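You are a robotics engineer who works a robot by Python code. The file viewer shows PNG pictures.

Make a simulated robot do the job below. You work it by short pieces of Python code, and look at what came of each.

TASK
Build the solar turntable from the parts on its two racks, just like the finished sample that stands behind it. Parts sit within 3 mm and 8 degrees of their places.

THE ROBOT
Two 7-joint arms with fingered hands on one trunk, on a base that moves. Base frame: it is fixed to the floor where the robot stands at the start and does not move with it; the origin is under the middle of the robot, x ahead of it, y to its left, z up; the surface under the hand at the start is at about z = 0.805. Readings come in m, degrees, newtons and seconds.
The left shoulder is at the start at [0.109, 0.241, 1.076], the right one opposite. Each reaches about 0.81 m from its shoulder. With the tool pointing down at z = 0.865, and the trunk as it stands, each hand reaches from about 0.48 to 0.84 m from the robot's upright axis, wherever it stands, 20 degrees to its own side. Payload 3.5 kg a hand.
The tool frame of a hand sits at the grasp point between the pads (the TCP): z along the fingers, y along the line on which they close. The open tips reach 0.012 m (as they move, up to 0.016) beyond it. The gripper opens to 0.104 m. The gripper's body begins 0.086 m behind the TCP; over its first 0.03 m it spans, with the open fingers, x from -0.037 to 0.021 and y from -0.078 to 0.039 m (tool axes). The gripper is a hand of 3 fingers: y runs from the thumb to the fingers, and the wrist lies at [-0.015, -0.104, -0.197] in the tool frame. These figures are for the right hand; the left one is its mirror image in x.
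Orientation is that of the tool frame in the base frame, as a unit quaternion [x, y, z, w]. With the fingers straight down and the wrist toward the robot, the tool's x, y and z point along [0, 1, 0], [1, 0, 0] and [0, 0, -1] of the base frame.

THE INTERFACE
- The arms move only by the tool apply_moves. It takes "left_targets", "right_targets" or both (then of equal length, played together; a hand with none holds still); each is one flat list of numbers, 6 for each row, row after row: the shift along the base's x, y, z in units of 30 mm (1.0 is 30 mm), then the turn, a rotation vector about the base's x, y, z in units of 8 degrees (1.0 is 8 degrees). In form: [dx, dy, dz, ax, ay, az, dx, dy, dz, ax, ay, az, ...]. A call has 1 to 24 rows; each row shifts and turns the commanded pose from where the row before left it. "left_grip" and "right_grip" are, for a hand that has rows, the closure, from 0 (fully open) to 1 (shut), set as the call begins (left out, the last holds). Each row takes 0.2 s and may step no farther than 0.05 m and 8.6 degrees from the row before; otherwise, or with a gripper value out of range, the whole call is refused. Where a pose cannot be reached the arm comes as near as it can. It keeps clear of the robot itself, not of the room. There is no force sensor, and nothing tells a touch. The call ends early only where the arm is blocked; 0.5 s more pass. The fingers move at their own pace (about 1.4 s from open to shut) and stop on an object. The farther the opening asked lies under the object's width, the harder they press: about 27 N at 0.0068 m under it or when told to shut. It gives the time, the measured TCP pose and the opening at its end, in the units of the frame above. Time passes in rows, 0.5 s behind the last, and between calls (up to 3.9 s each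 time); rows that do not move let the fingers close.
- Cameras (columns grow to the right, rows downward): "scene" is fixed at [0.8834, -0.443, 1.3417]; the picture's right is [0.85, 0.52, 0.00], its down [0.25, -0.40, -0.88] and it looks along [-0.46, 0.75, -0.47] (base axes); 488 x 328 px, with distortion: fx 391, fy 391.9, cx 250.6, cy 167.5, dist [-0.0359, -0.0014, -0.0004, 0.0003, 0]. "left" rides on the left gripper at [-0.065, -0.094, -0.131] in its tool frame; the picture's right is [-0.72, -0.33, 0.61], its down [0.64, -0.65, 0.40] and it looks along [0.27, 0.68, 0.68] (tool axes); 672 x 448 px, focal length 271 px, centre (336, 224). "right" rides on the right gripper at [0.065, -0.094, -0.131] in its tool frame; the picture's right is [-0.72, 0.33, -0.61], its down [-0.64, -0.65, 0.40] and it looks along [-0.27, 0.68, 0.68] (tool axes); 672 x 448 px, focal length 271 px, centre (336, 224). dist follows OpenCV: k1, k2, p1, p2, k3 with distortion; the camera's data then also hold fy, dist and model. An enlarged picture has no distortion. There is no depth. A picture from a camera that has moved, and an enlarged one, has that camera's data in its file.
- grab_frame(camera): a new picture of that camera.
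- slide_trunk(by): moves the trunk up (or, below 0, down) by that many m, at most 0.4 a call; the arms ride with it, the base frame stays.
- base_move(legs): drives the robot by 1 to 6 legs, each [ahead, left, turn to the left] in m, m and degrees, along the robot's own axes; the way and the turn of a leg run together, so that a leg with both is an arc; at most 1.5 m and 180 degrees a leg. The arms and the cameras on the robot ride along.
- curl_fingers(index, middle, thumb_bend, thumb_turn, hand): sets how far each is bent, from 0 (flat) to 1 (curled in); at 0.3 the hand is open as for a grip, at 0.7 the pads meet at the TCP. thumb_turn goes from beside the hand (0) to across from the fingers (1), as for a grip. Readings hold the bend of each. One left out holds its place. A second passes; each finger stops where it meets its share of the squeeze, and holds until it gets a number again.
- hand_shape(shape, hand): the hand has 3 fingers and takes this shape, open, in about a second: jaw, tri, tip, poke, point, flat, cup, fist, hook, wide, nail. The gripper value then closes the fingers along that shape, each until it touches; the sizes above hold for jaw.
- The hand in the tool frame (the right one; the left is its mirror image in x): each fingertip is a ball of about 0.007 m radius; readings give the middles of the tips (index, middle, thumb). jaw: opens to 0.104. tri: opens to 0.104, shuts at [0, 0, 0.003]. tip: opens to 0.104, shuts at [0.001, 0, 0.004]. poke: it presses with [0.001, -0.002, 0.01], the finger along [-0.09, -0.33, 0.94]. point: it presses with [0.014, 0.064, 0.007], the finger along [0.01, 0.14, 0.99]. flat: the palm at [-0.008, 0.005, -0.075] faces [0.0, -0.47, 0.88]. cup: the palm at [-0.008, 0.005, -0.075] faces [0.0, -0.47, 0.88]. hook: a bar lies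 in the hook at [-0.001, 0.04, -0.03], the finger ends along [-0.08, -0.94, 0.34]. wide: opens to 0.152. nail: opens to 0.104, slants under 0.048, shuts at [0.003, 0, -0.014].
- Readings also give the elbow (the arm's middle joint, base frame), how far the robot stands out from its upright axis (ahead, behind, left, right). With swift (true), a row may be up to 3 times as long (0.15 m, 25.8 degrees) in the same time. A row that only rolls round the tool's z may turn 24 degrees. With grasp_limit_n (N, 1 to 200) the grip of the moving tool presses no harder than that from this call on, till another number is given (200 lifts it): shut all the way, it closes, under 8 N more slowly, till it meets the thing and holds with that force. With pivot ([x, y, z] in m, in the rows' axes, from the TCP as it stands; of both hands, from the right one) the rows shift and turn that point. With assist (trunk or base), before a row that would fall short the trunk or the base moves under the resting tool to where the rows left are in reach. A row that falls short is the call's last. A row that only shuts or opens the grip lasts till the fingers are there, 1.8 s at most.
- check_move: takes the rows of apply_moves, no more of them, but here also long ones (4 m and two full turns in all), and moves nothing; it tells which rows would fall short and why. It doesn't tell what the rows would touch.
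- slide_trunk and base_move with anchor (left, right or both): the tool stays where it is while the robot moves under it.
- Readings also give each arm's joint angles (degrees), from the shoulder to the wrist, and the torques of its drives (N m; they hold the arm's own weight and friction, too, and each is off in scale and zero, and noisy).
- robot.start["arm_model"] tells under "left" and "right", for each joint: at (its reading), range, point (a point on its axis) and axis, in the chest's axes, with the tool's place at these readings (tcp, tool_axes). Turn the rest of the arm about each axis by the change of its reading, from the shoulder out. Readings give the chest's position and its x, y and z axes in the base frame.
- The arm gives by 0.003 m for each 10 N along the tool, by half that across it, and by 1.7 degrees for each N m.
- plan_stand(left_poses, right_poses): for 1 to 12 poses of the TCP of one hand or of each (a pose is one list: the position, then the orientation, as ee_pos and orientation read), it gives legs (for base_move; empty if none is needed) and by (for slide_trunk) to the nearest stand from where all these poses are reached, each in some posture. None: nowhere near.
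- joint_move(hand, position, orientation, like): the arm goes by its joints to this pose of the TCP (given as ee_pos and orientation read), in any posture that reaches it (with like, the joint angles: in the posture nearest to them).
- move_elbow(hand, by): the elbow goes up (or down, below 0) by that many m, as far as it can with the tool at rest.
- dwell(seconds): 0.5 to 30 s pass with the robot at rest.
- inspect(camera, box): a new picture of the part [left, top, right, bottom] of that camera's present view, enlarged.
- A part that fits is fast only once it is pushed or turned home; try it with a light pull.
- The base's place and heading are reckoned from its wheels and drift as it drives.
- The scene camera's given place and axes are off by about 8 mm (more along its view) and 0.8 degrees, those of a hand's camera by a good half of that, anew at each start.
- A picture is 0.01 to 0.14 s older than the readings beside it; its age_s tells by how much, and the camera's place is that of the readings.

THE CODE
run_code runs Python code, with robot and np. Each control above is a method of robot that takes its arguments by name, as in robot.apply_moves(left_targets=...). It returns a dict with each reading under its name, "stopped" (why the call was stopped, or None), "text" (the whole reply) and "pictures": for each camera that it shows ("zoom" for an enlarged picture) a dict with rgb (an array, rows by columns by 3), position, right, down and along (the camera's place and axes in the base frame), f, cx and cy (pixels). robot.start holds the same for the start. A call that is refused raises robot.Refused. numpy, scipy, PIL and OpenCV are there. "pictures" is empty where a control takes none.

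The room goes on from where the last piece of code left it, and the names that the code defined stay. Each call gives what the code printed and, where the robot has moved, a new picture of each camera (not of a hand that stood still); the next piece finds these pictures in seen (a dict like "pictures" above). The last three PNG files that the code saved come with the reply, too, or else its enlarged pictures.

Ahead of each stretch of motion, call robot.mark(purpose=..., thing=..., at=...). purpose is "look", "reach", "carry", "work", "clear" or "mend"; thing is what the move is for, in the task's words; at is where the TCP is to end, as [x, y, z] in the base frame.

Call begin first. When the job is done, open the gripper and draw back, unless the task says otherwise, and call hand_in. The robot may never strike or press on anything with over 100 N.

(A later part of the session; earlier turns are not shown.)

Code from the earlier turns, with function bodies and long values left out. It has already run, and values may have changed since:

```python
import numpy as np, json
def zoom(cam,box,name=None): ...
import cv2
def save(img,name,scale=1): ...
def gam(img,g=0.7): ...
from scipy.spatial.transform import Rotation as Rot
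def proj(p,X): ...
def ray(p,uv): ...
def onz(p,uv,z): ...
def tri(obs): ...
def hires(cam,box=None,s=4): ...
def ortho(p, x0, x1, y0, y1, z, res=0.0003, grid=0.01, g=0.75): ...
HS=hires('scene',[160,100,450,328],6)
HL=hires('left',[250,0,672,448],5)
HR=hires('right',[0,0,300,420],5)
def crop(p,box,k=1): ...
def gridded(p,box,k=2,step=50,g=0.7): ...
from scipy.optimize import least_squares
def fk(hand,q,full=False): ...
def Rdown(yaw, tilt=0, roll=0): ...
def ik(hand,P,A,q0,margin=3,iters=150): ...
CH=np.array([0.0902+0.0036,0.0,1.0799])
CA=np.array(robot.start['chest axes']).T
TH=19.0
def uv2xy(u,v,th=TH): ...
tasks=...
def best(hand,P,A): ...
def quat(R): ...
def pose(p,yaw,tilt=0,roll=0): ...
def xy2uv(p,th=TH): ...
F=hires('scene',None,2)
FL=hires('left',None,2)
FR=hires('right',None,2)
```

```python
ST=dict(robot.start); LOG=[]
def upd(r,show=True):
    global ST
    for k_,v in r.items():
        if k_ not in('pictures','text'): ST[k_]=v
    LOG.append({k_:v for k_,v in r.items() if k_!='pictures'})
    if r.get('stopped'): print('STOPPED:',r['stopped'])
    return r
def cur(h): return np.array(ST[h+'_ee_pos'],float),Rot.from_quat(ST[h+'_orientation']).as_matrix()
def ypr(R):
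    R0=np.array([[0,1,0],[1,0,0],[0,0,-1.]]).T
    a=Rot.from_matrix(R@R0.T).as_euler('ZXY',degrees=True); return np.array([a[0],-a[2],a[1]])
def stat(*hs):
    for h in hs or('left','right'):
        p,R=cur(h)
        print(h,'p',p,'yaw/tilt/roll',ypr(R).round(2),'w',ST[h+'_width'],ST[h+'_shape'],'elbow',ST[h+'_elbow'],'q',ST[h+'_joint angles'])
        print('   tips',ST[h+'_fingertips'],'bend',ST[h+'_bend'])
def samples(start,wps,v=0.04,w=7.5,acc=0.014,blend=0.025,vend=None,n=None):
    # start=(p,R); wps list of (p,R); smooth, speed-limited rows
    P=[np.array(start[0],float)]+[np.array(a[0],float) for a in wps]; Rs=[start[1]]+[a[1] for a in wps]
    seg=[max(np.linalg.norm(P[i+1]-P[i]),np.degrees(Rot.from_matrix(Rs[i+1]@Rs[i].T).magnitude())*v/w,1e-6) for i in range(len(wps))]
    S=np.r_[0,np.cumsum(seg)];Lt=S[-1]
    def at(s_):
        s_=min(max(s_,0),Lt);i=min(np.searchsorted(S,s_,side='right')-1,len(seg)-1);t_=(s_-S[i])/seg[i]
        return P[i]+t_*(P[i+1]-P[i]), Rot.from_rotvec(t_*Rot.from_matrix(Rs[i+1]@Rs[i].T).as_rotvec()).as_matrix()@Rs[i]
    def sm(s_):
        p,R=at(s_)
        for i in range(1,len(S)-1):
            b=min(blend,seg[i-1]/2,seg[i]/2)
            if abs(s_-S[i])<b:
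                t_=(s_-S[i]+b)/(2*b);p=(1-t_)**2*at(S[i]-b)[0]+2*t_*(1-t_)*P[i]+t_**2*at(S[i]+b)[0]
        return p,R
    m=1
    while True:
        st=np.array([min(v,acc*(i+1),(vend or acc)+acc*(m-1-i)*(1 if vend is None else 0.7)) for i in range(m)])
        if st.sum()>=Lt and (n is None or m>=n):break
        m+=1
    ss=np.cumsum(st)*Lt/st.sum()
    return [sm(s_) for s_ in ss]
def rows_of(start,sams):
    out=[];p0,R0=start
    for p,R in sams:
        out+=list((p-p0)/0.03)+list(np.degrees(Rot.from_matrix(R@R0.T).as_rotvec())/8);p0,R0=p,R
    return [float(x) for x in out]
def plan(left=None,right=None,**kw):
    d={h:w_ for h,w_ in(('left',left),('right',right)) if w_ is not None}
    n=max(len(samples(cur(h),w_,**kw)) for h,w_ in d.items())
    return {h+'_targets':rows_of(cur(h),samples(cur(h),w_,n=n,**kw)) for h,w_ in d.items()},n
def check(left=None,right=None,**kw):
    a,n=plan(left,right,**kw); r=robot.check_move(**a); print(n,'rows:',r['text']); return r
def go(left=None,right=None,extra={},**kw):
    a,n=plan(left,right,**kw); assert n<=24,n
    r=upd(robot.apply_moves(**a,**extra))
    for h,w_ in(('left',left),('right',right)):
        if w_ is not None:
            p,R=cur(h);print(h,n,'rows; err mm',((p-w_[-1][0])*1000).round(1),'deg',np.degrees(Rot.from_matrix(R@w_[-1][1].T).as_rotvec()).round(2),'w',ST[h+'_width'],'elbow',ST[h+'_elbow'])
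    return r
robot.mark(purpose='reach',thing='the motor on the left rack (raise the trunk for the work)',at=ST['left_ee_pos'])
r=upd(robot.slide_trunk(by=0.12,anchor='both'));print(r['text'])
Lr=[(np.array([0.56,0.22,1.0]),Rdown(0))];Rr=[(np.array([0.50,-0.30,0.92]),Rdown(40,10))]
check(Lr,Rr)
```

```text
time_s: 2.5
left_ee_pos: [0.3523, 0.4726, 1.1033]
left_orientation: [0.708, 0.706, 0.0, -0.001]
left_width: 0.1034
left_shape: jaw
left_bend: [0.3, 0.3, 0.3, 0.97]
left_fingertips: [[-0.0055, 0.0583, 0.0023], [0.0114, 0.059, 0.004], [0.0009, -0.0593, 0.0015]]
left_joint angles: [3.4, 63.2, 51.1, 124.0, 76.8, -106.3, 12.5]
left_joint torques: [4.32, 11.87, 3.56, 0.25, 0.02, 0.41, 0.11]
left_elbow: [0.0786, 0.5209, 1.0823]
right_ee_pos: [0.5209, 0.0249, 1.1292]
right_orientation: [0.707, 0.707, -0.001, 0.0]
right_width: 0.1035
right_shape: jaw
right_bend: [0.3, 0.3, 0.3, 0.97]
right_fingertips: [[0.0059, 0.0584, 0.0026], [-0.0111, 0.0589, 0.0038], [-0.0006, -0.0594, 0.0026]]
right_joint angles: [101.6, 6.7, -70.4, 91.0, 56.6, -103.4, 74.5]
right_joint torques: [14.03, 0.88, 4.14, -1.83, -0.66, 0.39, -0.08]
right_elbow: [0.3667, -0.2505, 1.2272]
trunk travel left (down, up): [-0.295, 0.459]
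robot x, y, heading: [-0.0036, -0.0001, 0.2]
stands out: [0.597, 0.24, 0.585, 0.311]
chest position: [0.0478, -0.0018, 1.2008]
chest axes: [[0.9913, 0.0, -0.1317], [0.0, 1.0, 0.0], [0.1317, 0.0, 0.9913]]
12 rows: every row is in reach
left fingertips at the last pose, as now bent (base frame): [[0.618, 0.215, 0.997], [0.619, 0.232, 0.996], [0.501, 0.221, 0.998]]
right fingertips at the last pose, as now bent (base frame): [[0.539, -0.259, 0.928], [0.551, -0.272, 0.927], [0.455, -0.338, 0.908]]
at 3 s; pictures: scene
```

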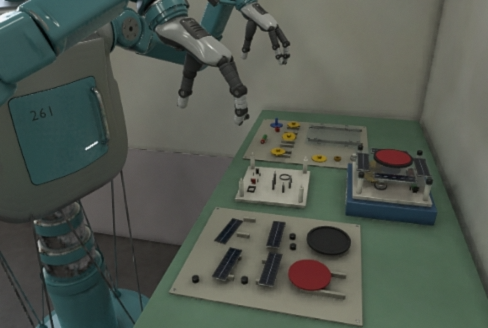

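```python
robot.mark(purpose='reach',thing='the parts on the racks (arms into work posture)',at=[0.56,0.22,1.0])
r=go(Lr,Rr);print(r['text'])
CH=np.array(ST['chest position'])-[ST['robot x, y, heading'][0],ST['robot x, y, heading'][1],0];CA=np.array(ST['chest axes']).T
for u0,v0,hd in [(0.06,0.25,0),(0.08,0.25,0),(0.10,0.25,0),(0.09,0.28,0)]:
    out=[]
    for h,n,u,v,yaw,roll in tasks:
        p=np.r_[uv2xy(u-u0,v-v0,-hd),0.82]
        q,e,pts=best(h,CA.T@(p-CH),CA.T@Rdown(yaw-hd,0,-roll))
        if e>5e-4: out.append((h[0],n,float(round(e,3))))
    print(u0,v0,hd,out)
```

```text
left 12 rows; err mm [ 0.4 -1.4  2.7] deg [0. 0. 0.] w 0.1037 elbow [0.2801, 0.415, 1.3207]
right 12 rows; err mm [-0.4 -1.5  1.5] deg [ 0.26 -0.01 -0.13] w 0.1035 elbow [0.1617, -0.5248, 1.1543]
time_s: 5.5
left_ee_pos: [0.5604, 0.2186, 1.0027]
left_orientation: [0.707, 0.707, 0.0, 0.0]
left_width: 0.1037
left_shape: jaw
left_bend: [0.3, 0.3, 0.3, 0.97]
left_fingertips: [[-0.0055, 0.0583, 0.0023], [0.0114, 0.059, 0.004], [0.0009, -0.0593, 0.0015]]
left_joint angles: [-47.1, 140.7, 43.1, 107.9, 69.4, -45.6, 77.8]
left_joint torques: [12.13, 2.04, 4.4, -2.2, -0.4, 0.23, 0.03]
left_elbow: [0.2801, 0.415, 1.3207]
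right_ee_pos: [0.4996, -0.3015, 0.9215]
right_orientation: [0.422, 0.902, 0.081, 0.036]
right_width: 0.1035
right_shape: jaw
right_bend: [0.3, 0.3, 0.3, 0.97]
right_fingertips: [[0.0059, 0.0584, 0.0026], [-0.0111, 0.0589, 0.0038], [-0.0006, -0.0594, 0.0026]]
right_joint angles: [69.1, 75.8, -76.0, 108.6, 88.7, -32.6, -12.7]
right_joint torques: [9.53, 3.59, 4.3, -0.25, 0.02, 0.66, -0.03]
right_elbow: [0.1617, -0.5248, 1.1543]
left joints allow a turn about the tool's z of: [30.0, -40.0]
right joints allow a turn about the tool's z of: [0.0, -170.0]
trunk travel left (down, up): [-0.295, 0.459]
robot x, y, heading: [-0.0036, -0.0001, 0.2]
stands out: [0.636, 0.24, 0.493, 0.592]
chest position: [0.0471, 0.0001, 1.1987]
chest axes: [[0.9911, 0.0, -0.1331], [0.0, 1.0, -0.0001], [0.1331, 0.0001, 0.9911]]
0.06 0.25 0 [('r', 'cov', 0.14)]
0.08 0.25 0 [('r', 'cov', 0.129)]
0.1 0.25 0 [('r', 'cov', 0.116)]
0.09 0.28 0 [('r', 'cov', 0.095)]
at 6 s; pictures: scene, right, left
```

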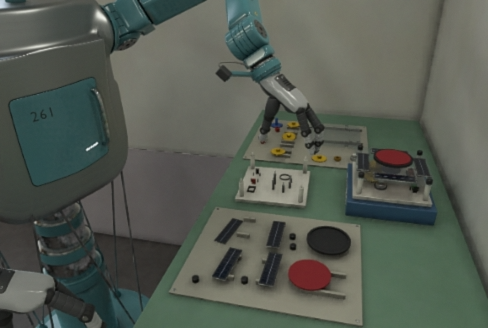

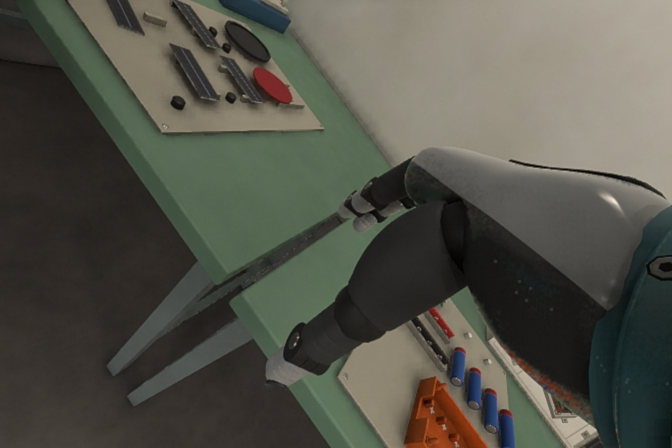

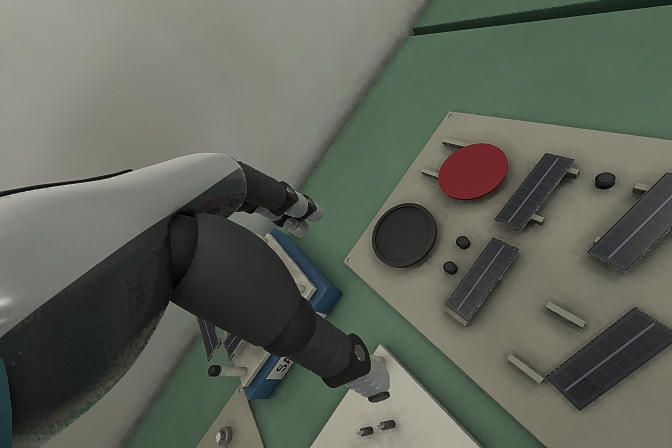

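```python
V={}
def keep(name,p,frame):
    p['frame']=frame; p['st']={k_:ST[k_] for k_ in ST if k_.startswith(('left_','right_','robot x'))}; V[name]=p; return p
for nm,p in (('S0',HS),('L0',HL),('R0',HR)):
    p['frame']=0;p['st']=dict(robot.start);V[nm]=p
keep('L1',hires('left',[330,90,672,448],5),0);keep('R1',hires('right',[60,0,340,150],6),0)
keep('S1',hires('scene',[245,60,340,160],6),0)
for u0,v0,hd in [(0.07,0.165,0),(0.10,0.165,0)]:
    out=[]
    for h,n,u,v,yaw,roll in tasks:
        p=np.r_[uv2xy(u-u0,v-v0,-hd),0.82]
        q,e,pts=best(h,CA.T@(p-CH),CA.T@Rdown(yaw-hd,0,-roll))
        print(h[0],n,q.round(0),round(e,3),(CA@pts[3]+CH).round(2))
```

```text
l motor [ 57.   4. -13.  47.   8. -58.   8.] 0.0 [0.32 0.26 1.02]
l gA [ 34.   8. -14.  88.   5. -76.  14.] 0.0 [0.23 0.28 0.94]
l gB [ 12.  13. -12. 119.   4. -84.  17.] 0.0 [0.12 0.3  0.9 ]
l gD [ 11.  37.  10.  99.  39. -69.  -2.] 0.0 [0.11 0.43 0.96]
l blue [ -2.  38.  17. 110.  41. -69.  -1.] 0.0 [0.06 0.43 0.96]
l sw [  7.  12.  11. 120.  -7. -89.  31.] 0.0 [0.09 0.31 0.9 ]
l bat [ -4.  23.   3. 129.  18. -80.  13.] 0.0 [0.04 0.36 0.92]
l pBat [ 14.  -4. -36. 114. -20. -89.  30.] 0.0 [0.12 0.2  0.9 ]
l pSw [ 17. -11. -42. 104. -26. -89.  36.] 0.0 [0.14 0.16 0.91]
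l pG [ 31. -13. -32.  86. -19. -81.  33.] 0.0 [0.21 0.16 0.94]
l pG-45 [ 39.   1. -36.  85.  24. -73.  -7.] 0.0 [0.25 0.23 0.95]
l pG-90 [ 56.   4. -45.  61.  65. -75. -56.] 0.0 [0.31 0.24 1.01]
l cov [ 43.  29. -10.  63.  15. -59.  -8.] 0.0 [0.25 0.38 1.  ]
r cov [ 75. -17. -92.  42.  23. -62.  78.] 0.192 [ 0.32 -0.13  1.06]
l covP [ 24.  -3. -35. 102. -28. -93.  22.] 0.0 [0.18 0.21 0.91]
r covP [ 25.  -6. -37.  98. -30. -93.  23.] 0.0 [ 0.18 -0.19  0.92]
r plat [ 43.   6. -14.  73.   6. -70.  12.] 0.0 [ 0.27 -0.26  0.97]
r mat [ 37.  19.  -7.  80.  18. -70.   4.] 0.0 [ 0.24 -0.33  0.96]
r cap [ -7.  29.  12. 125.  28. -75.   8.] 0.0 [ 0.03 -0.39  0.94]
r pan [  4.   9. -15. 128.  -8. -88.  25.] 0.0 [ 0.08 -0.28  0.9 ]
r pan2 [  5.  20.   2. 121.  12. -82.  16.] 0.0 [ 0.09 -0.35  0.91]
r capP [ 19. -17. -49.  95. -30. -90.  44.] 0.0 [ 0.14 -0.13  0.92]
r capP [ 49. -17. -46.  60.  -9. -75.  50.] 0.0 [ 0.27 -0.13  1.  ]
r capP [  9.  -0. -34. 120. -19. -90.  29.] 0.0 [ 0.1  -0.22  0.9 ]
r panP [ 14.  -9. -42. 109. -27. -90.  35.] 0.0 [ 0.12 -0.17  0.91]
r panP90 [ 52.  -3. -48.  65.  57. -73. -47.] 0.0 [ 0.3 -0.2  1. ]
r panP90 [ 48.  18. -44.  82.  68. -78. -52.] 0.0 [ 0.28 -0.32  0.99]
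l motor [ 49.   6. -13.  62.   8. -65.   9.] 0.0 [0.29 0.27 0.99]
l gA [ 29.   9. -14.  96.   5. -79.  15.] 0.0 [0.2  0.28 0.93]
l gB [  7.  14. -12. 125.   3. -85.  18.] 0.0 [0.09 0.31 0.9 ]
l gD [  3.  38.  14. 105.  40. -69.  -1.] 0.0 [0.08 0.43 0.96]
l blue [-10.  37.  22. 115.  42. -69.  -1.] 0.0 [0.03 0.43 0.96]
l sw [  1.  11.  12. 125.  -6. -89.  31.] 0.0 [0.06 0.31 0.9 ]
l bat [-10.  23.   5. 135.  18. -79.  13.] 0.0 [0.01 0.36 0.92]
l pBat [  9.  -3. -38. 119. -23. -91.  31.] 0.0 [0.1  0.21 0.9 ]
l pSw [ 12. -10. -45. 109. -29. -91.  36.] 0.0 [0.11 0.17 0.91]
l pG [ 26. -12. -35.  93. -21. -84.  33.] 0.0 [0.18 0.16 0.93]
l pG-45 [ 34.   2. -37.  93.  22. -75.  -4.] 0.0 [0.23 0.24 0.94]
l pG-90 [ 51.   7. -46.  72.  63. -76. -50.] 0.0 [0.29 0.26 0.99]
l cov [ 36.  32.  -8.  74.  16. -63.  -6.] 0.0 [0.22 0.4  0.98]
r cov [ 68. -17. -87.  44.  20. -71.  73.] 0.203 [ 0.33 -0.13  1.08]
l covP [ 19.  -2. -37. 108. -30. -95.  22.] 0.0 [0.15 0.21 0.91]
r covP [ 20.  -5. -39. 104. -32. -96.  23.] 0.0 [ 0.16 -0.2   0.91]
r plat [ 37.   7. -14.  83.   5. -74.  13.] 0.0 [ 0.24 -0.27  0.95]
r mat [ 31.  20.  -6.  89.  19. -73.   5.] 0.0 [ 0.21 -0.34  0.95]
r cap [-14.  28.  15. 130.  29. -74.   7.] 0.0 [ 0.   -0.39  0.94]
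r pan [ -2.  10. -15. 133. -10. -88.  26.] 0.0 [ 0.05 -0.28  0.9 ]
r pan2 [ -1.  21.   4. 127.  13. -82.  17.] 0.0 [ 0.06 -0.35  0.91]
r capP [ 13. -17. -52. 100. -34. -91.  43.] 0.0 [ 0.12 -0.13  0.92]
r capP [ 42. -17. -45.  69. -14. -80.  48.] 0.0 [ 0.25 -0.13  0.97]
r capP [  5.   1. -37. 125. -22. -91.  30.] 0.0 [ 0.08 -0.23  0.89]
r panP [  9.  -8. -45. 113. -29. -91.  36.] 0.0 [ 0.1  -0.18  0.9 ]
r panP90 [ 48.  -0. -49.  75.  54. -75. -42.] 0.0 [ 0.28 -0.22  0.98]
r panP90 [ 44.  21. -44.  91.  67. -78. -48.] 0.0 [ 0.26 -0.33  0.98]
at 6 s; pictures: 139_zoom.png, 140_zoom.png, 141_zoom.png
```

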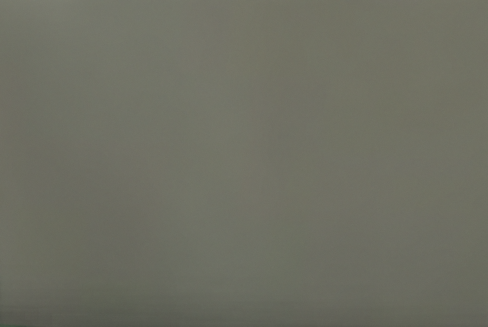

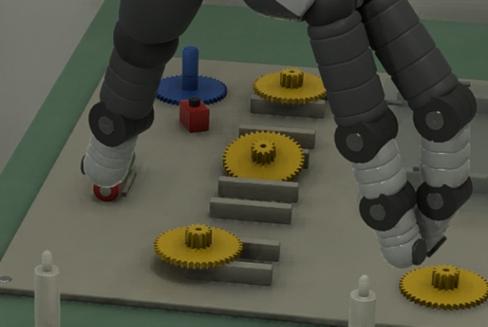

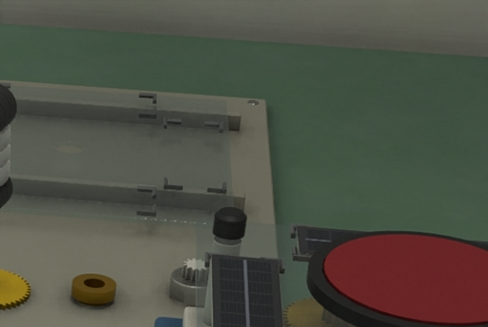

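```python
robot.mark(purpose='reach',thing='the parts on the left rack (elbow down into work posture)',at=ST['left_ee_pos'])
r=upd(robot.move_elbow(hand='left',by=-0.28));print(r['text'])
```

```text
time_s: 6.8
left_ee_pos: [0.5604, 0.2189, 1.0024]
left_orientation: [0.707, 0.707, 0.0, 0.0]
left_width: 0.1037
left_shape: jaw
left_bend: [0.3, 0.3, 0.3, 0.97]
left_fingertips: [[-0.0055, 0.0583, 0.0023], [0.0114, 0.059, 0.004], [0.0009, -0.0593, 0.0015]]
left_joint angles: [-65.1, 132.0, 67.4, 107.7, 63.0, -60.3, 69.7]
left_joint torques: [12.89, 2.08, 5.55, -1.37, -0.39, 0.31, 0.07]
left_elbow: [0.2825, 0.448, 1.2539]
left hand out of reach, approached as far as the arm can: row 1
right_ee_pos: [0.4996, -0.3017, 0.921]
right_orientation: [0.421, 0.903, 0.08, 0.036]
right_width: 0.1035
right_shape: jaw
right_bend: [0.3, 0.3, 0.3, 0.97]
right_fingertips: [[0.0059, 0.0584, 0.0026], [-0.0111, 0.0589, 0.0038], [-0.0006, -0.0594, 0.0026]]
right_joint angles: [68.0, 75.3, -75.4, 108.1, 88.5, -32.5, -13.0]
right_joint torques: [9.74, 4.29, 4.38, -0.35, 0.15, 0.77, -0.08]
right_elbow: [0.1598, -0.5255, 1.1535]
trunk travel left (down, up): [-0.295, 0.459]
robot x, y, heading: [-0.0036, -0.0001, 0.2]
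stands out: [0.636, 0.24, 0.519, 0.591]
chest position: [0.047, 0.0004, 1.2017]
chest axes: [[0.9915, 0.0, -0.1304], [0.0, 1.0, 0.0001], [0.1304, -0.0001, 0.9915]]
at 7 s; pictures: scene
```

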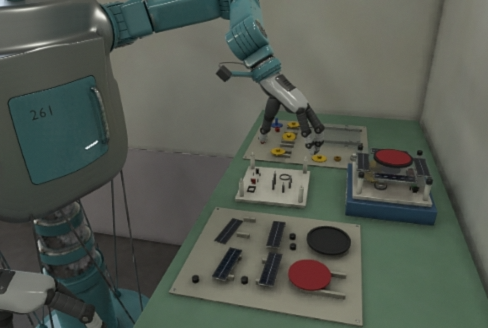

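```python
def chest():
    return np.array(ST['chest position']),np.array(ST['chest axes']).T
def ikw(h,p,R,q0,margin=5):
    c,A=chest(); q,e,pts=ik(h,A.T@(np.array(p)-c),A.T@R,q0,margin=margin); return q,e,A@pts[3]+c
q,e,el=ikw('left',[0.60,0.24,1.0],Rdown(0),[55,35,-45,95,45,-75,45]);print(q,e,el)
robot.mark(purpose='reach',thing='the motor on the left rack',at=[0.60,0.24,1.0])
try:
    r=upd(robot.joint_move(hand='left',position=[0.60,0.24,1.0],orientation=list(map(float,quat(Rdown(0)))),like=list(map(float,q))));print(r['text'])
except robot.Refused as ex: print(ex)
```

```text
[ 67.25    38.8582 -45.9763  96.6118  42.9701 -86.3592  39.031 ] 2.401400539745868e-06 [0.2909 0.4141 1.0915]
time_s: 11.6
left_ee_pos: [0.5996, 0.2404, 0.9993]
left_orientation: [0.707, 0.708, -0.002, 0.002]
left_width: 0.1037
left_shape: jaw
left_bend: [0.3, 0.3, 0.3, 0.97]
left_fingertips: [[-0.0055, 0.0583, 0.0023], [0.0114, 0.059, 0.004], [0.0009, -0.0593, 0.0015]]
left_joint angles: [66.1, 38.3, -44.2, 96.8, 42.2, -87.0, 38.3]
left_joint torques: [13.27, 2.14, 5.14, 2.05, -0.21, 0.42, -0.01]
left_elbow: [0.29, 0.4121, 1.0861]
right_ee_pos: [0.4994, -0.3021, 0.9203]
right_orientation: [0.423, 0.902, 0.08, 0.035]
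right_width: 0.1035
right_shape: jaw
right_bend: [0.3, 0.3, 0.3, 0.97]
right_fingertips: [[0.0059, 0.0584, 0.0026], [-0.0111, 0.0589, 0.0038], [-0.0006, -0.0594, 0.0026]]
right_joint angles: [68.0, 75.4, -75.4, 108.1, 88.5, -32.4, -13.0]
right_joint torques: [9.18, 3.8, 4.41, -0.24, 0.1, 0.74, -0.07]
right_elbow: [0.1598, -0.5255, 1.1535]
trunk travel left (down, up): [-0.295, 0.459]
robot x, y, heading: [-0.0036, -0.0001, 0.2]
stands out: [0.676, 0.24, 0.49, 0.591]
chest position: [0.0473, 0.0005, 1.2014]
chest axes: [[0.9914, 0.0, -0.1308], [0.0, 1.0, 0.0], [0.1308, 0.0, 0.9914]]
at 12 s; pictures: scene, left
```

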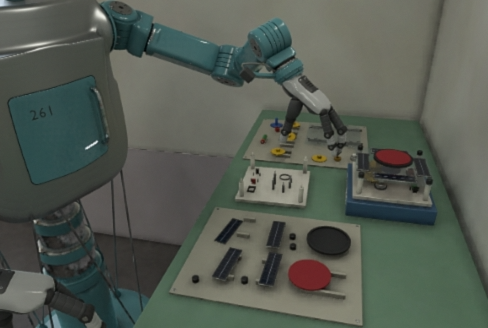

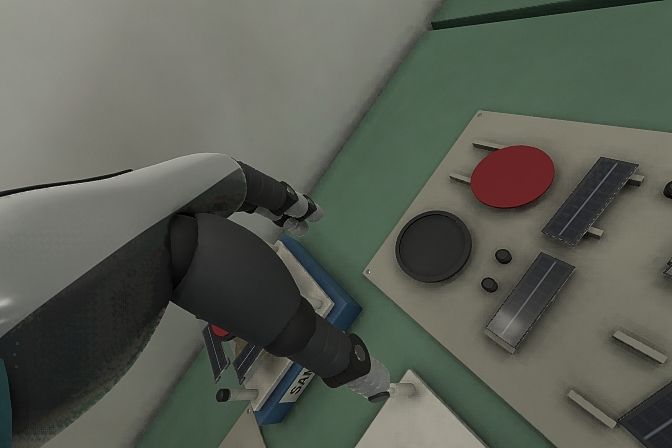

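```python
keep('L2',hires('left',[350,90,672,448],5),0)
robot.mark(purpose='reach',thing='the motor on the left rack (drive to the stand before the base plate)',at=[0.503,0.607,1.0])
r=upd(robot.base_move(legs=[[0.0516,0.175,19.3]]));print(r['text'])
```

```text
time_s: 13.6
left_ee_pos: [0.5082, 0.6019, 1.0004]
left_orientation: [0.58, 0.814, 0.0, 0.001]
left_width: 0.1037
left_shape: jaw
left_bend: [0.3, 0.3, 0.3, 0.97]
left_fingertips: [[-0.0055, 0.0583, 0.0023], [0.0114, 0.059, 0.004], [0.0009, -0.0593, 0.0015]]
left_joint angles: [66.1, 38.2, -44.2, 96.8, 42.1, -87.1, 38.3]
left_joint torques: [13.78, 2.75, 4.67, 1.98, -0.34, 0.4, 0.04]
left_elbow: [0.161, 0.6645, 1.0835]
right_ee_pos: [0.5906, 0.0586, 0.9188]
right_orientation: [0.266, 0.96, 0.085, 0.023]
right_width: 0.1036
right_shape: jaw
right_bend: [0.3, 0.3, 0.3, 0.97]
right_fingertips: [[0.0059, 0.0584, 0.0026], [-0.0111, 0.0589, 0.0038], [-0.0006, -0.0594, 0.0026]]
right_joint angles: [68.0, 75.4, -75.4, 108.1, 88.5, -32.4, -13.0]
right_joint torques: [9.26, 4.05, 4.52, -0.2, 0.2, 0.76, -0.1]
right_elbow: [0.3439, -0.265, 1.1524]
trunk travel left (down, up): [-0.296, 0.458]
robot x, y, heading: [0.019, 0.1745, 19.0]
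stands out: [0.676, 0.24, 0.489, 0.592]
chest position: [0.0652, 0.1948, 1.2008]
chest axes: [[0.9365, 0.3252, -0.1308], [-0.328, 0.9447, 0.0004], [0.1237, 0.0425, 0.9914]]
at 14 s; pictures: scene, right, left, 158_zoom.png, 159_zoom.png, 160_zoom.png
```

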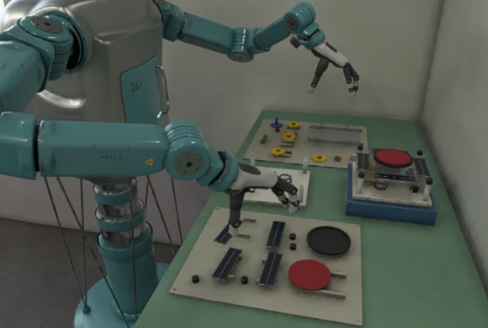

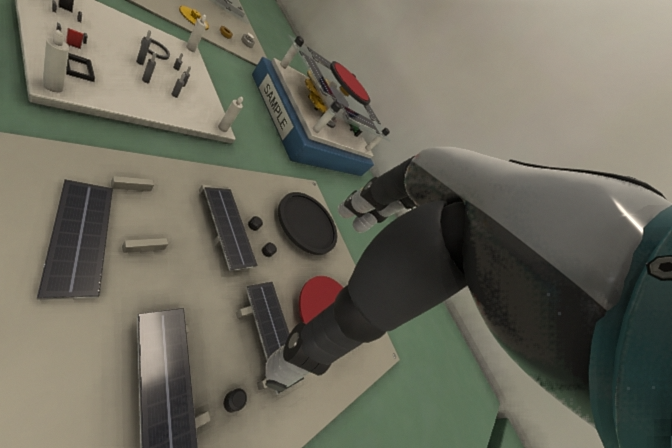

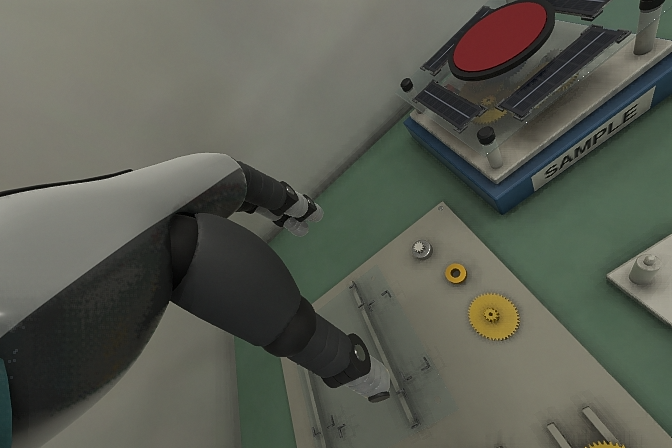

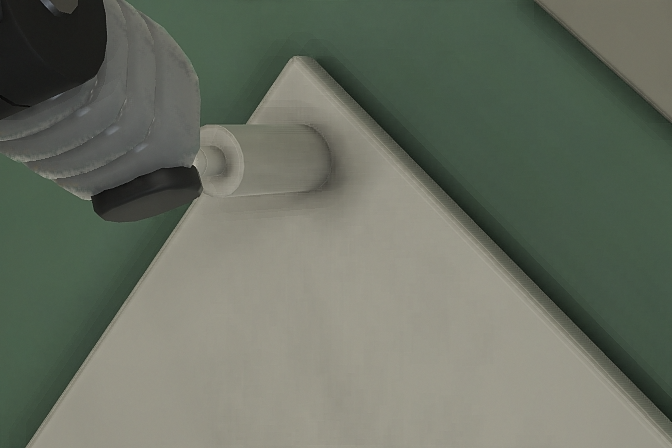

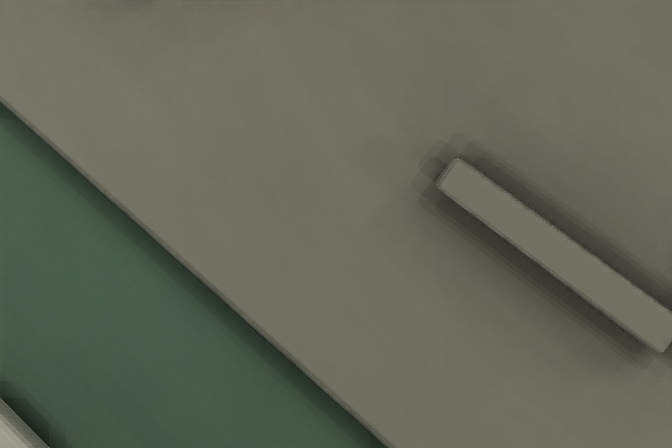

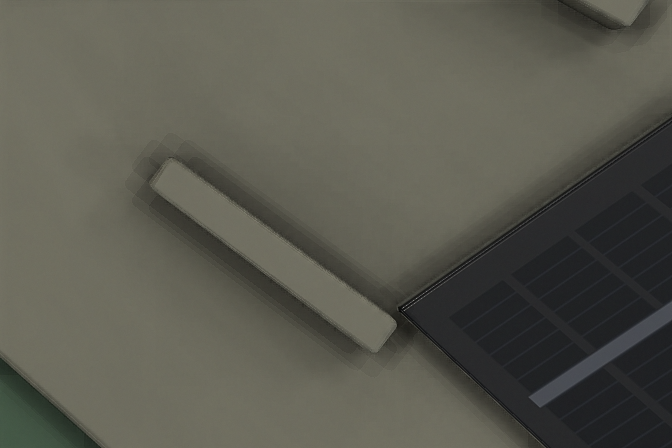

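```python
keep('L3',hires('left',[270,0,672,448],5),1);keep('R3',hires('right',[0,0,410,448],5),1);keep('S3',hires('scene',[160,50,450,328],6),1)
save(gridded(V['R3'],[1150,120,2000,920],1.5),'a.png')
save(gridded(V['L3'],[620,0,2010,1000],1),'b.png')
save(gridded(V['R3'],[50,0,1300,750],1.2),'c.png')
```

```text
at 14 s; pictures: a.png, b.png, c.png
```

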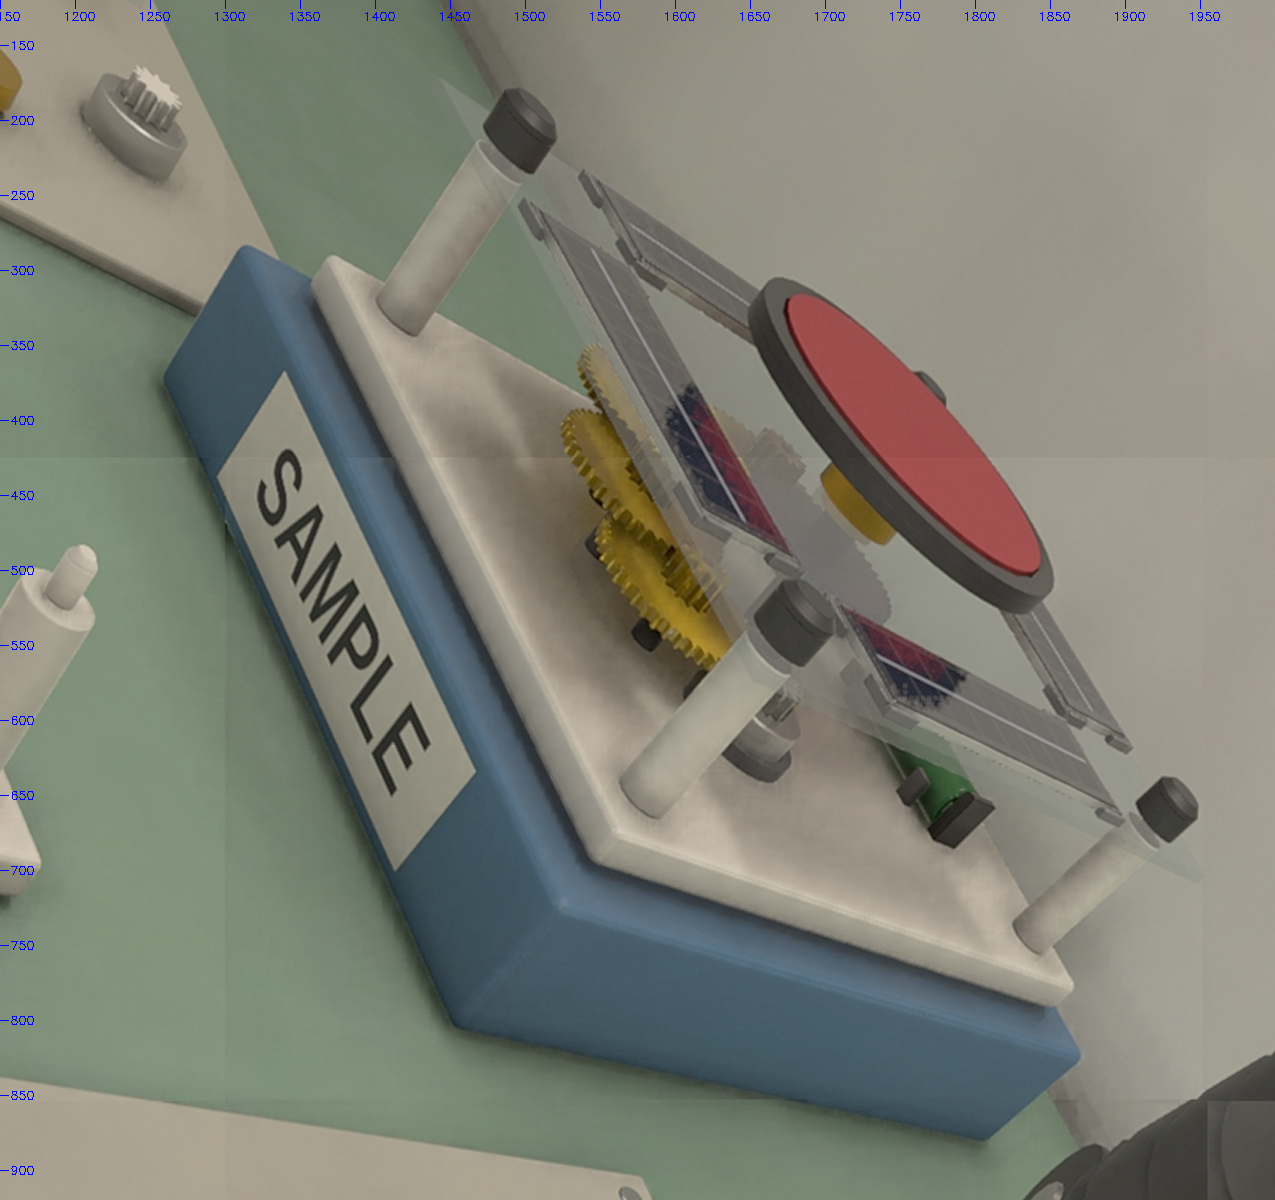

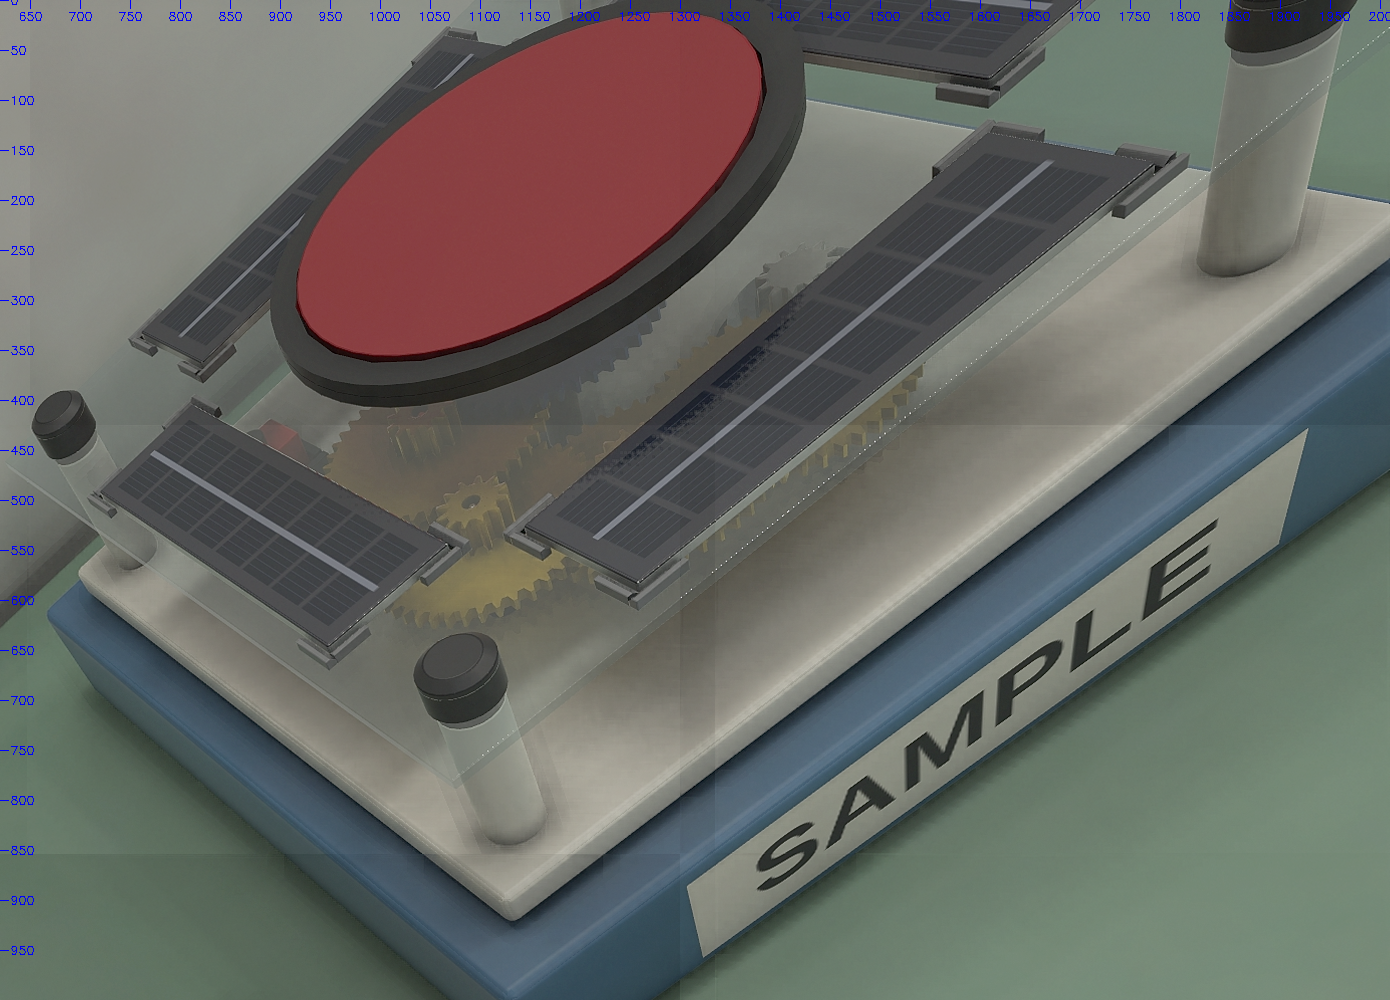

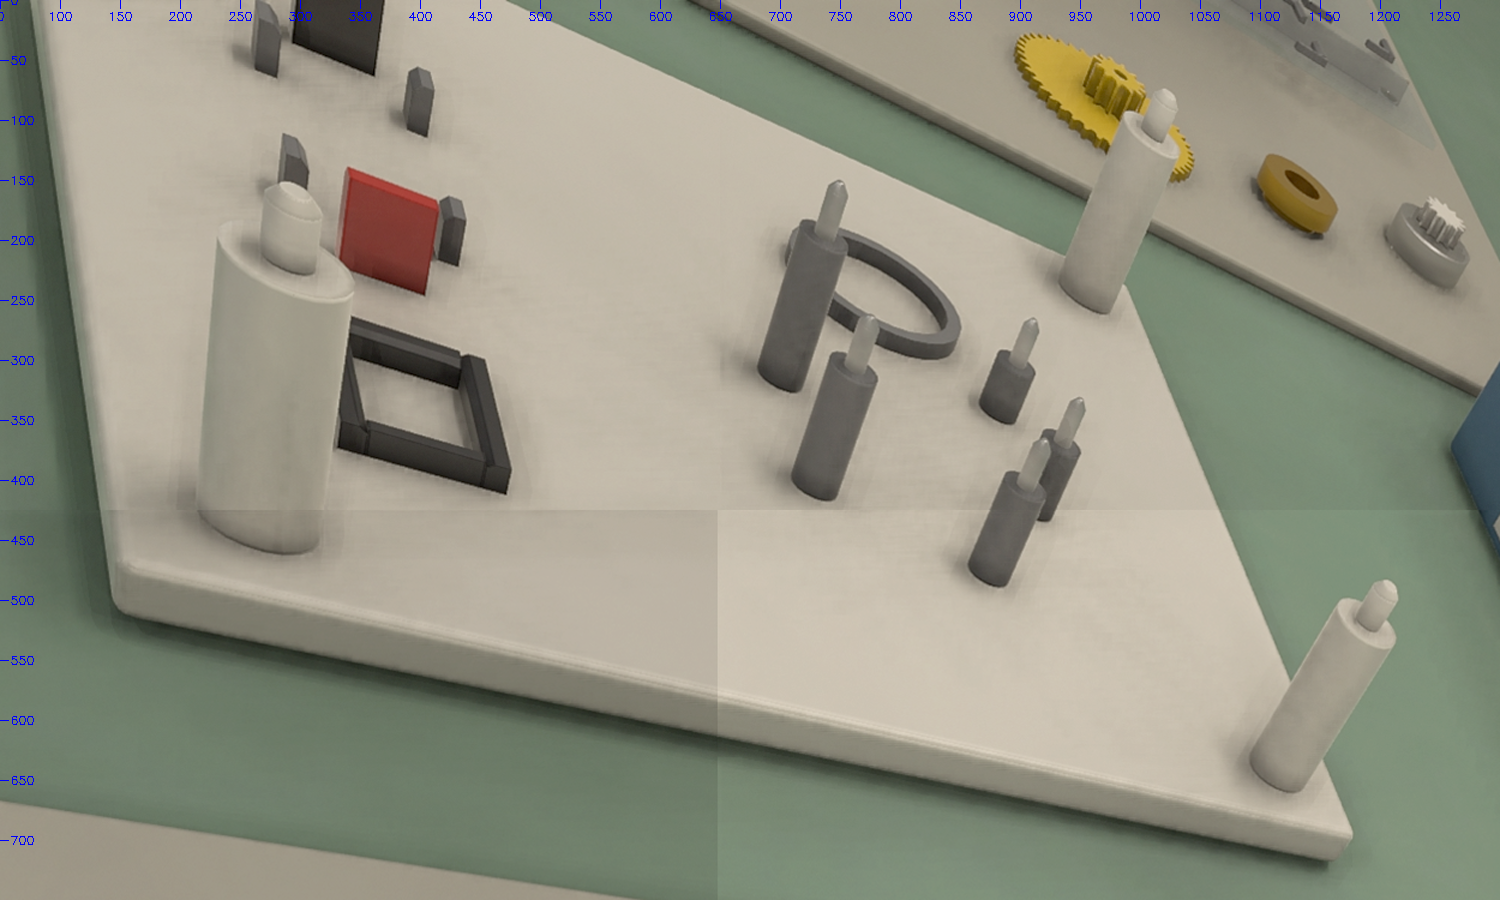

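```python
import copy
CAL={'scene':np.zeros(6),'left':np.zeros(6),'right':np.zeros(6)}; FRM={0:np.zeros(3),1:np.zeros(3)}; VN={}
def calv(p,CALx=None,FRMx=None,vn=None):
    CALx=CALx or CAL; FRMx=FRMx or FRM
    c=CALx[p['cam']]
    A=np.stack([p['right'],p['down'],p['along']],1); U,_,Vt=np.linalg.svd(A);A=U@Vt
    pos=p['position']+A@c[3:]; A=A@Rot.from_rotvec(c[:3]).as_matrix()
    if p['cam']!='scene':
        if vn is not None:
            A=Rot.from_rotvec(vn[:3]).as_matrix()@A; pos=pos+vn[3:]
        f=FRMx.get(p.get('frame',1),np.zeros(3)); Rz=Rot.from_euler('z',f[2]).as_matrix(); o=np.array([0.02,0.17,0])
        pos=Rz@(pos-o)+o+[f[0],f[1],0];A=Rz@A
    q={k_:p[k_] for k_ in('f','cx','cy','rgb','cam')};q.update(position=pos,right=A[:,0],down=A[:,1],along=A[:,2]);return q
def lo2hi(n,u,v):
    p=V[n];c0={'scene':(250.6,167.5,391.)}.get(p['cam'],(336,224,271.2));s_=p['f']/c0[2]
    return (p['cx']+(u-c0[0])*s_,p['cy']+(v-c0[1])*s_)
k=2110/1873
OB={}
def ob(f,**kw):
    for n,uv in kw.items(): OB.setdefault(f,{})[n]=np.array(uv,float)
K=lambda a,b:(a*k,b*k); r3=lambda a,b:(a/1.2+50,b/1.2)
ob('RS1',S0=(345,652),L0=K(1779,744));ob('RS2',S0=(1184,757),L0=K(799,559),R0=(686,717),L1=lo2hi('L1',349,261),L2=lo2hi('L2',369,272),R3=lo2hi('R3',315,183))
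ob('RS3',S0=(1192,1331),L0=K(1143,72),R0=(1402,1058),L1=lo2hi('L1',450,115),L2=lo2hi('L2',480,114.5),R1=lo2hi('R1',319,127),R3=lo2hi('R3',395,357))
ob('RS4',S0=(83,1139),R0=(1180,1967),R1=lo2hi('R1',165,126));ob('LS1',S0=(513,343),L0=K(1144,1598));ob('LS3',S0=(1227,162),L0=K(49,1549))
ob('LS4',L0=K(412,1031),L3=lo2hi('L3',441,206))
ob('P1',S0=(555,315),L0=K(1131,1233));ob('P2',S0=(874,340),L0=K(708,1011),R3=r3(1164,91),L3=lo2hi('L3',652,259));ob('P3',S0=(849,503),L0=K(940,664),R0=(92,811),R3=r3(1389,583));ob('P4',S0=(487,470),L0=K(1444,769),R3=r3(286,186))
ob('G5',S0=(690,422),L0=K(1030,922),R3=r3(840,181));ob('G4',S0=(681,464),L0=K(1084,854),R3=r3(872,314));ob('G3',S0=(740,489),L0=K(1025,812),R3=r3(1046,438));ob('G2',S0=(780,474),L0=K(949,866),R3=r3(1080,398));ob('G1',S0=(787,450),L0=K(908,940),R3=r3(1033,319))
ob('A0',S0=(463,720),R0=(299,1565),L0=K(1586,583));ob('A1',S0=(361,844),R0=(666,1707),L0=K(1829,360))
ob('B0',S0=(713,733),R0=(540,1191),L0=K(1239,518));ob('B1',S0=(677,873),R0=(872,1294),L0=K(1377,322))
ob('C0',S0=(452,896),R0=(873,1561),L0=K(1701,245));ob('C1',S0=(354,1061),R0=(1151,1661))
ob('D0',S0=(693,925),R0=(969,1292),L0=K(1387,263));ob('D1',S0=(638,1102),R0=(1221,1382),L0=K(1536,68))
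ob('gA',S0=(957,333),L0=K(540,1239),R3=r3(1120,74),L3=lo2hi('L3',492,314))
PT={}
def BA(sig=1.5,vsig=(0.0007,0.0002),verbose=True):
    fs=[f for f in OB if len(OB[f])>=2]; vs=sorted({n for f in fs for n in OB[f] if V[n]['cam']!='scene'}); frs=[f for f in FRM if f!=1]
    for f in fs:
        if f not in PT: PT[f]=tri([(calv(V[n]),uv) for n,uv in OB[f].items()])[0]
    x0=np.r_[CAL['scene'],CAL['left'],CAL['right'],np.concatenate([FRM[f] for f in frs]),np.concatenate([VN.get(n,np.zeros(6)) for n in vs]),np.concatenate([PT[f] for f in fs])]
    def un(x):
        C={'scene':x[:6],'left':x[6:12],'right':x[12:18]};i=18;Fx={1:np.zeros(3)}
        for f in frs:Fx[f]=x[i:i+3];i+=3
        vn={}
        for n in vs:vn[n]=x[i:i+6];i+=6
        return C,Fx,vn,dict(zip(fs,x[i:].reshape(-1,3)))
    def res(x,rep=False):
        C,Fx,vn,P=un(x);W={n:calv(V[n],C,Fx,vn.get(n)) for n in {n for f in fs for n in OB[f]}}
        r=[];rp={}
        for f in fs:
            for n,uv in OB[f].items():
                e=proj(W[n],P[f])-uv;r+=list(e/sig);rp[f,n]=e
        if rep:return rp
        r+=list(C['scene']/([.012]*3+[.008,.008,.014]))+list(C['left']/([.007]*3+[.004]*3))+list(C['right']/([.007]*3+[.004]*3))
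        for f in frs:r+=list(Fx[f]/[.005,.005,.01])
        for n in vs:r+=list(vn[n]/([vsig[0]]*3+[vsig[1]]*3))
        return np.array(r)
    s_=least_squares(res,x0,loss='soft_l1',f_scale=2,x_scale=0.002)
    C,Fx,vn,P=un(s_.x);CAL.update(C);FRM.update(Fx);VN.update(vn);PT.update(P)
    rp=res(s_.x,True);e=np.array(list(rp.values()))
    cov=np.linalg.inv(s_.jac.T@s_.jac);sd=np.sqrt(np.diag(cov))
    if verbose:
        print('rms',np.sqrt((e**2).mean()),'big',{k_:v.round(1) for k_,v in rp.items() if np.linalg.norm(v)>3*sig})
        for i,c in enumerate(CAL):print(c,np.degrees(CAL[c][:3]).round(3),(CAL[c][3:]*1000).round(2),'sd',np.degrees(sd[6*i:6*i+3]).round(2),(sd[6*i+3:6*i+6]*1000).round(1))
        print(FRM);print({n:(np.degrees(v[:3]).round(2),(v[3:]*1000).round(2)) for n,v in vn.items()})
    return rp
def cv(n): return calv(V[n],vn=VN.get(n))
BA(sig=2)
for f in PT:print(f,PT[f])
```

```text
rms 1.2923595329017017 big {('RS3', 'L1'): array([5.9, 4.9]), ('RS3', 'R1'): array([ 7.8, -2.5])}
scene [ 0.386 -0.231  0.355] [-7.2   7.58 -8.92] sd [0.17 0.21 0.19] [3.6 3.6 3. ]
left [-0.45  -0.06   0.541] [ 5.7  -6.36  2.19] sd [0.18 0.18 0.12] [2.3 2.6 2.4]
right [ 0.205 -0.007  0.036] [4.3  5.45 0.39] sd [0.14 0.21 0.13] [2.9 1.9 2.1]
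{0: array([-0.0004,  0.001 , -0.0106]), 1: array([0., 0., 0.])}
{'L0': (array([-0.  , -0.01,  0.02]), array([ 0.02,  0.02, -0.02])), 'L1': (array([ 0.  ,  0.05, -0.02]), array([-0.09, -0.03, -0.1 ])), 'L2': (array([ 0.01, -0.04, -0.  ]), array([0.1 , 0.03, 0.09])), 'L3': (array([-0.01,  0.  , -0.  ]), array([-0.01, -0.04,  0.02])), 'R0': (array([0.  , 0.01, 0.  ]), array([-0.05, -0.01,  0.06])), 'R1': (array([ 0.02, -0.04, -0.01]), array([ 0.02, -0.01,  0.08])), 'R3': (array([-0.02,  0.02,  0.  ]), array([ 0.01,  0.04, -0.14]))}
RS1 [0.3998 0.1767 0.8091]
RS2 [0.7121 0.279  0.8102]
RS3 [0.7971 0.0232 0.8078]
RS4 [ 0.4842 -0.0789  0.8072]
LS1 [0.3105 0.4481 0.8105]
LS3 [0.5513 0.8621 0.8143]
LS4 [0.6533 0.5603 0.8106]
P1 [0.3729 0.3856 0.8672]
P2 [0.5115 0.4372 0.867 ]
P3 [0.563  0.297  0.8666]
P4 [0.4236 0.2467 0.866 ]
G5 [0.4681 0.3414 0.8568]
G4 [0.478  0.3147 0.8521]
G3 [0.5065 0.3146 0.8479]
G2 [0.5113 0.3427 0.8432]
G1 [0.5013 0.3695 0.8389]
A0 [0.468  0.1588 0.8115]
A1 [0.4779 0.0767 0.8111]
B0 [0.561  0.1881 0.8215]
B1 [0.5876 0.1098 0.821 ]
C0 [0.528  0.0604 0.8211]
C1 [ 0.5444 -0.0205  0.8203]
D0 [0.6047 0.0894 0.8208]
D1 [0.6284 0.0099 0.8199]
gA [0.5086 0.5485 0.8228]
at 14 s; pictures: none, as the robot has not moved
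```

```python
MOUNT={'left':np.array([-0.065,-0.094,-0.131]),'right':np.array([0.065,-0.094,-0.131])}
def handpose(st,h): return np.array(st[h+'_ee_pos']),Rot.from_quat(st[h+'_orientation']).as_matrix()
def tipsw(st,h):
    p,R=handpose(st,h);return np.array(st[h+'_fingertips'])@R.T+p
def sphere_outline(q,c,r,n=72):
    d=c-q['position'];D=np.linalg.norm(d);d=d/D;a=np.cross(d,[0.3,0.2,1]);a/=np.linalg.norm(a);b=np.cross(d,a)
    t=np.linspace(0,2*np.pi,n,endpoint=False)[:,None];rr=r*np.sqrt(1-(r/D)**2)
    return c-d*r*r/D+rr*(np.cos(t)*a+np.sin(t)*b)
def patch(q,X,half=80,k=3,marks=(),g=0.6,ticks=True):
    uv=proj(q,X) if len(X)==3 else np.array(X,float)
    l,t=int(round(uv[0]-half)),int(round(uv[1]-half))
    M=np.array([[k,0,-l*k+0.5*k-0.5],[0,k,-t*k+0.5*k-0.5]],float);N=int(2*half*k)
    im=gam(cv2.warpAffine(q['rgb'],M,(N,N),flags=cv2.INTER_CUBIC),g).copy()
    for m,col in marks:
        m=np.atleast_2d(m);m=proj(q,m) if m.shape[1]==3 else m
        for u,v in m: cv2.circle(im,(int(((u-l)*k-0.5)*16),int(((v-t)*k-0.5)*16)),16,col,-1,cv2.LINE_AA,4)
    if ticks:
        stp=20 if half<=100 else 50 if half<=300 else 100
        for x in range(int(np.ceil(l/stp))*stp,l+2*half,stp): cv2.line(im,(int((x-l)*k),0),(int((x-l)*k),6),(0,0,255),1);cv2.putText(im,str(x),(int((x-l)*k)-12,16),0,0.35,(0,0,255),1)
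        for y in range(int(np.ceil(t/stp))*stp,t+2*half,stp): cv2.line(im,(0,int((y-t)*k)),(6,int((y-t)*k)),(0,0,255),1);cv2.putText(im,str(y),(8,int((y-t)*k)+4),0,0.35,(0,0,255),1)
    return im
def sheet(ims,cols,labels=None):
    ims=[i.copy() for i in ims]
    if labels:
        for i,l in zip(ims,labels): cv2.putText(i,l,(4,i.shape[0]-6),0,0.5,(255,0,0),1,cv2.LINE_AA)
    h=max(i.shape[0] for i in ims);w=max(i.shape[1] for i in ims)
    out=np.zeros((h*int(np.ceil(len(ims)/cols)),w*cols,3),np.uint8)
    for n,i in enumerate(ims): out[n//cols*h:n//cols*h+i.shape[0],n%cols*w:n%cols*w+i.shape[1]]=i
    return out
ims=[]
for n,h in(('L3','left'),('R3','right'),('S3','left'),('S3','right')):
    q=cv(n);T=tipsw(V[n]['st'],h);q0=calv(V[n],{c:np.zeros(6) for c in CAL})
    mk=[(sphere_outline(q,c,0.007),(255,0,0)) for c in T]+[(proj(q0,sphere_outline(q0,c,0.007)),(0,255,0)) for c in T]
    hf=150 if n!='S3' else 50
    ims+=[patch(q,T[:2].mean(0),hf,200/hf,mk),patch(q,T[2],hf,200/hf,mk)]
save(sheet(ims,4),'a.png')
```

```text
at 14 s; pictures: a.png
```

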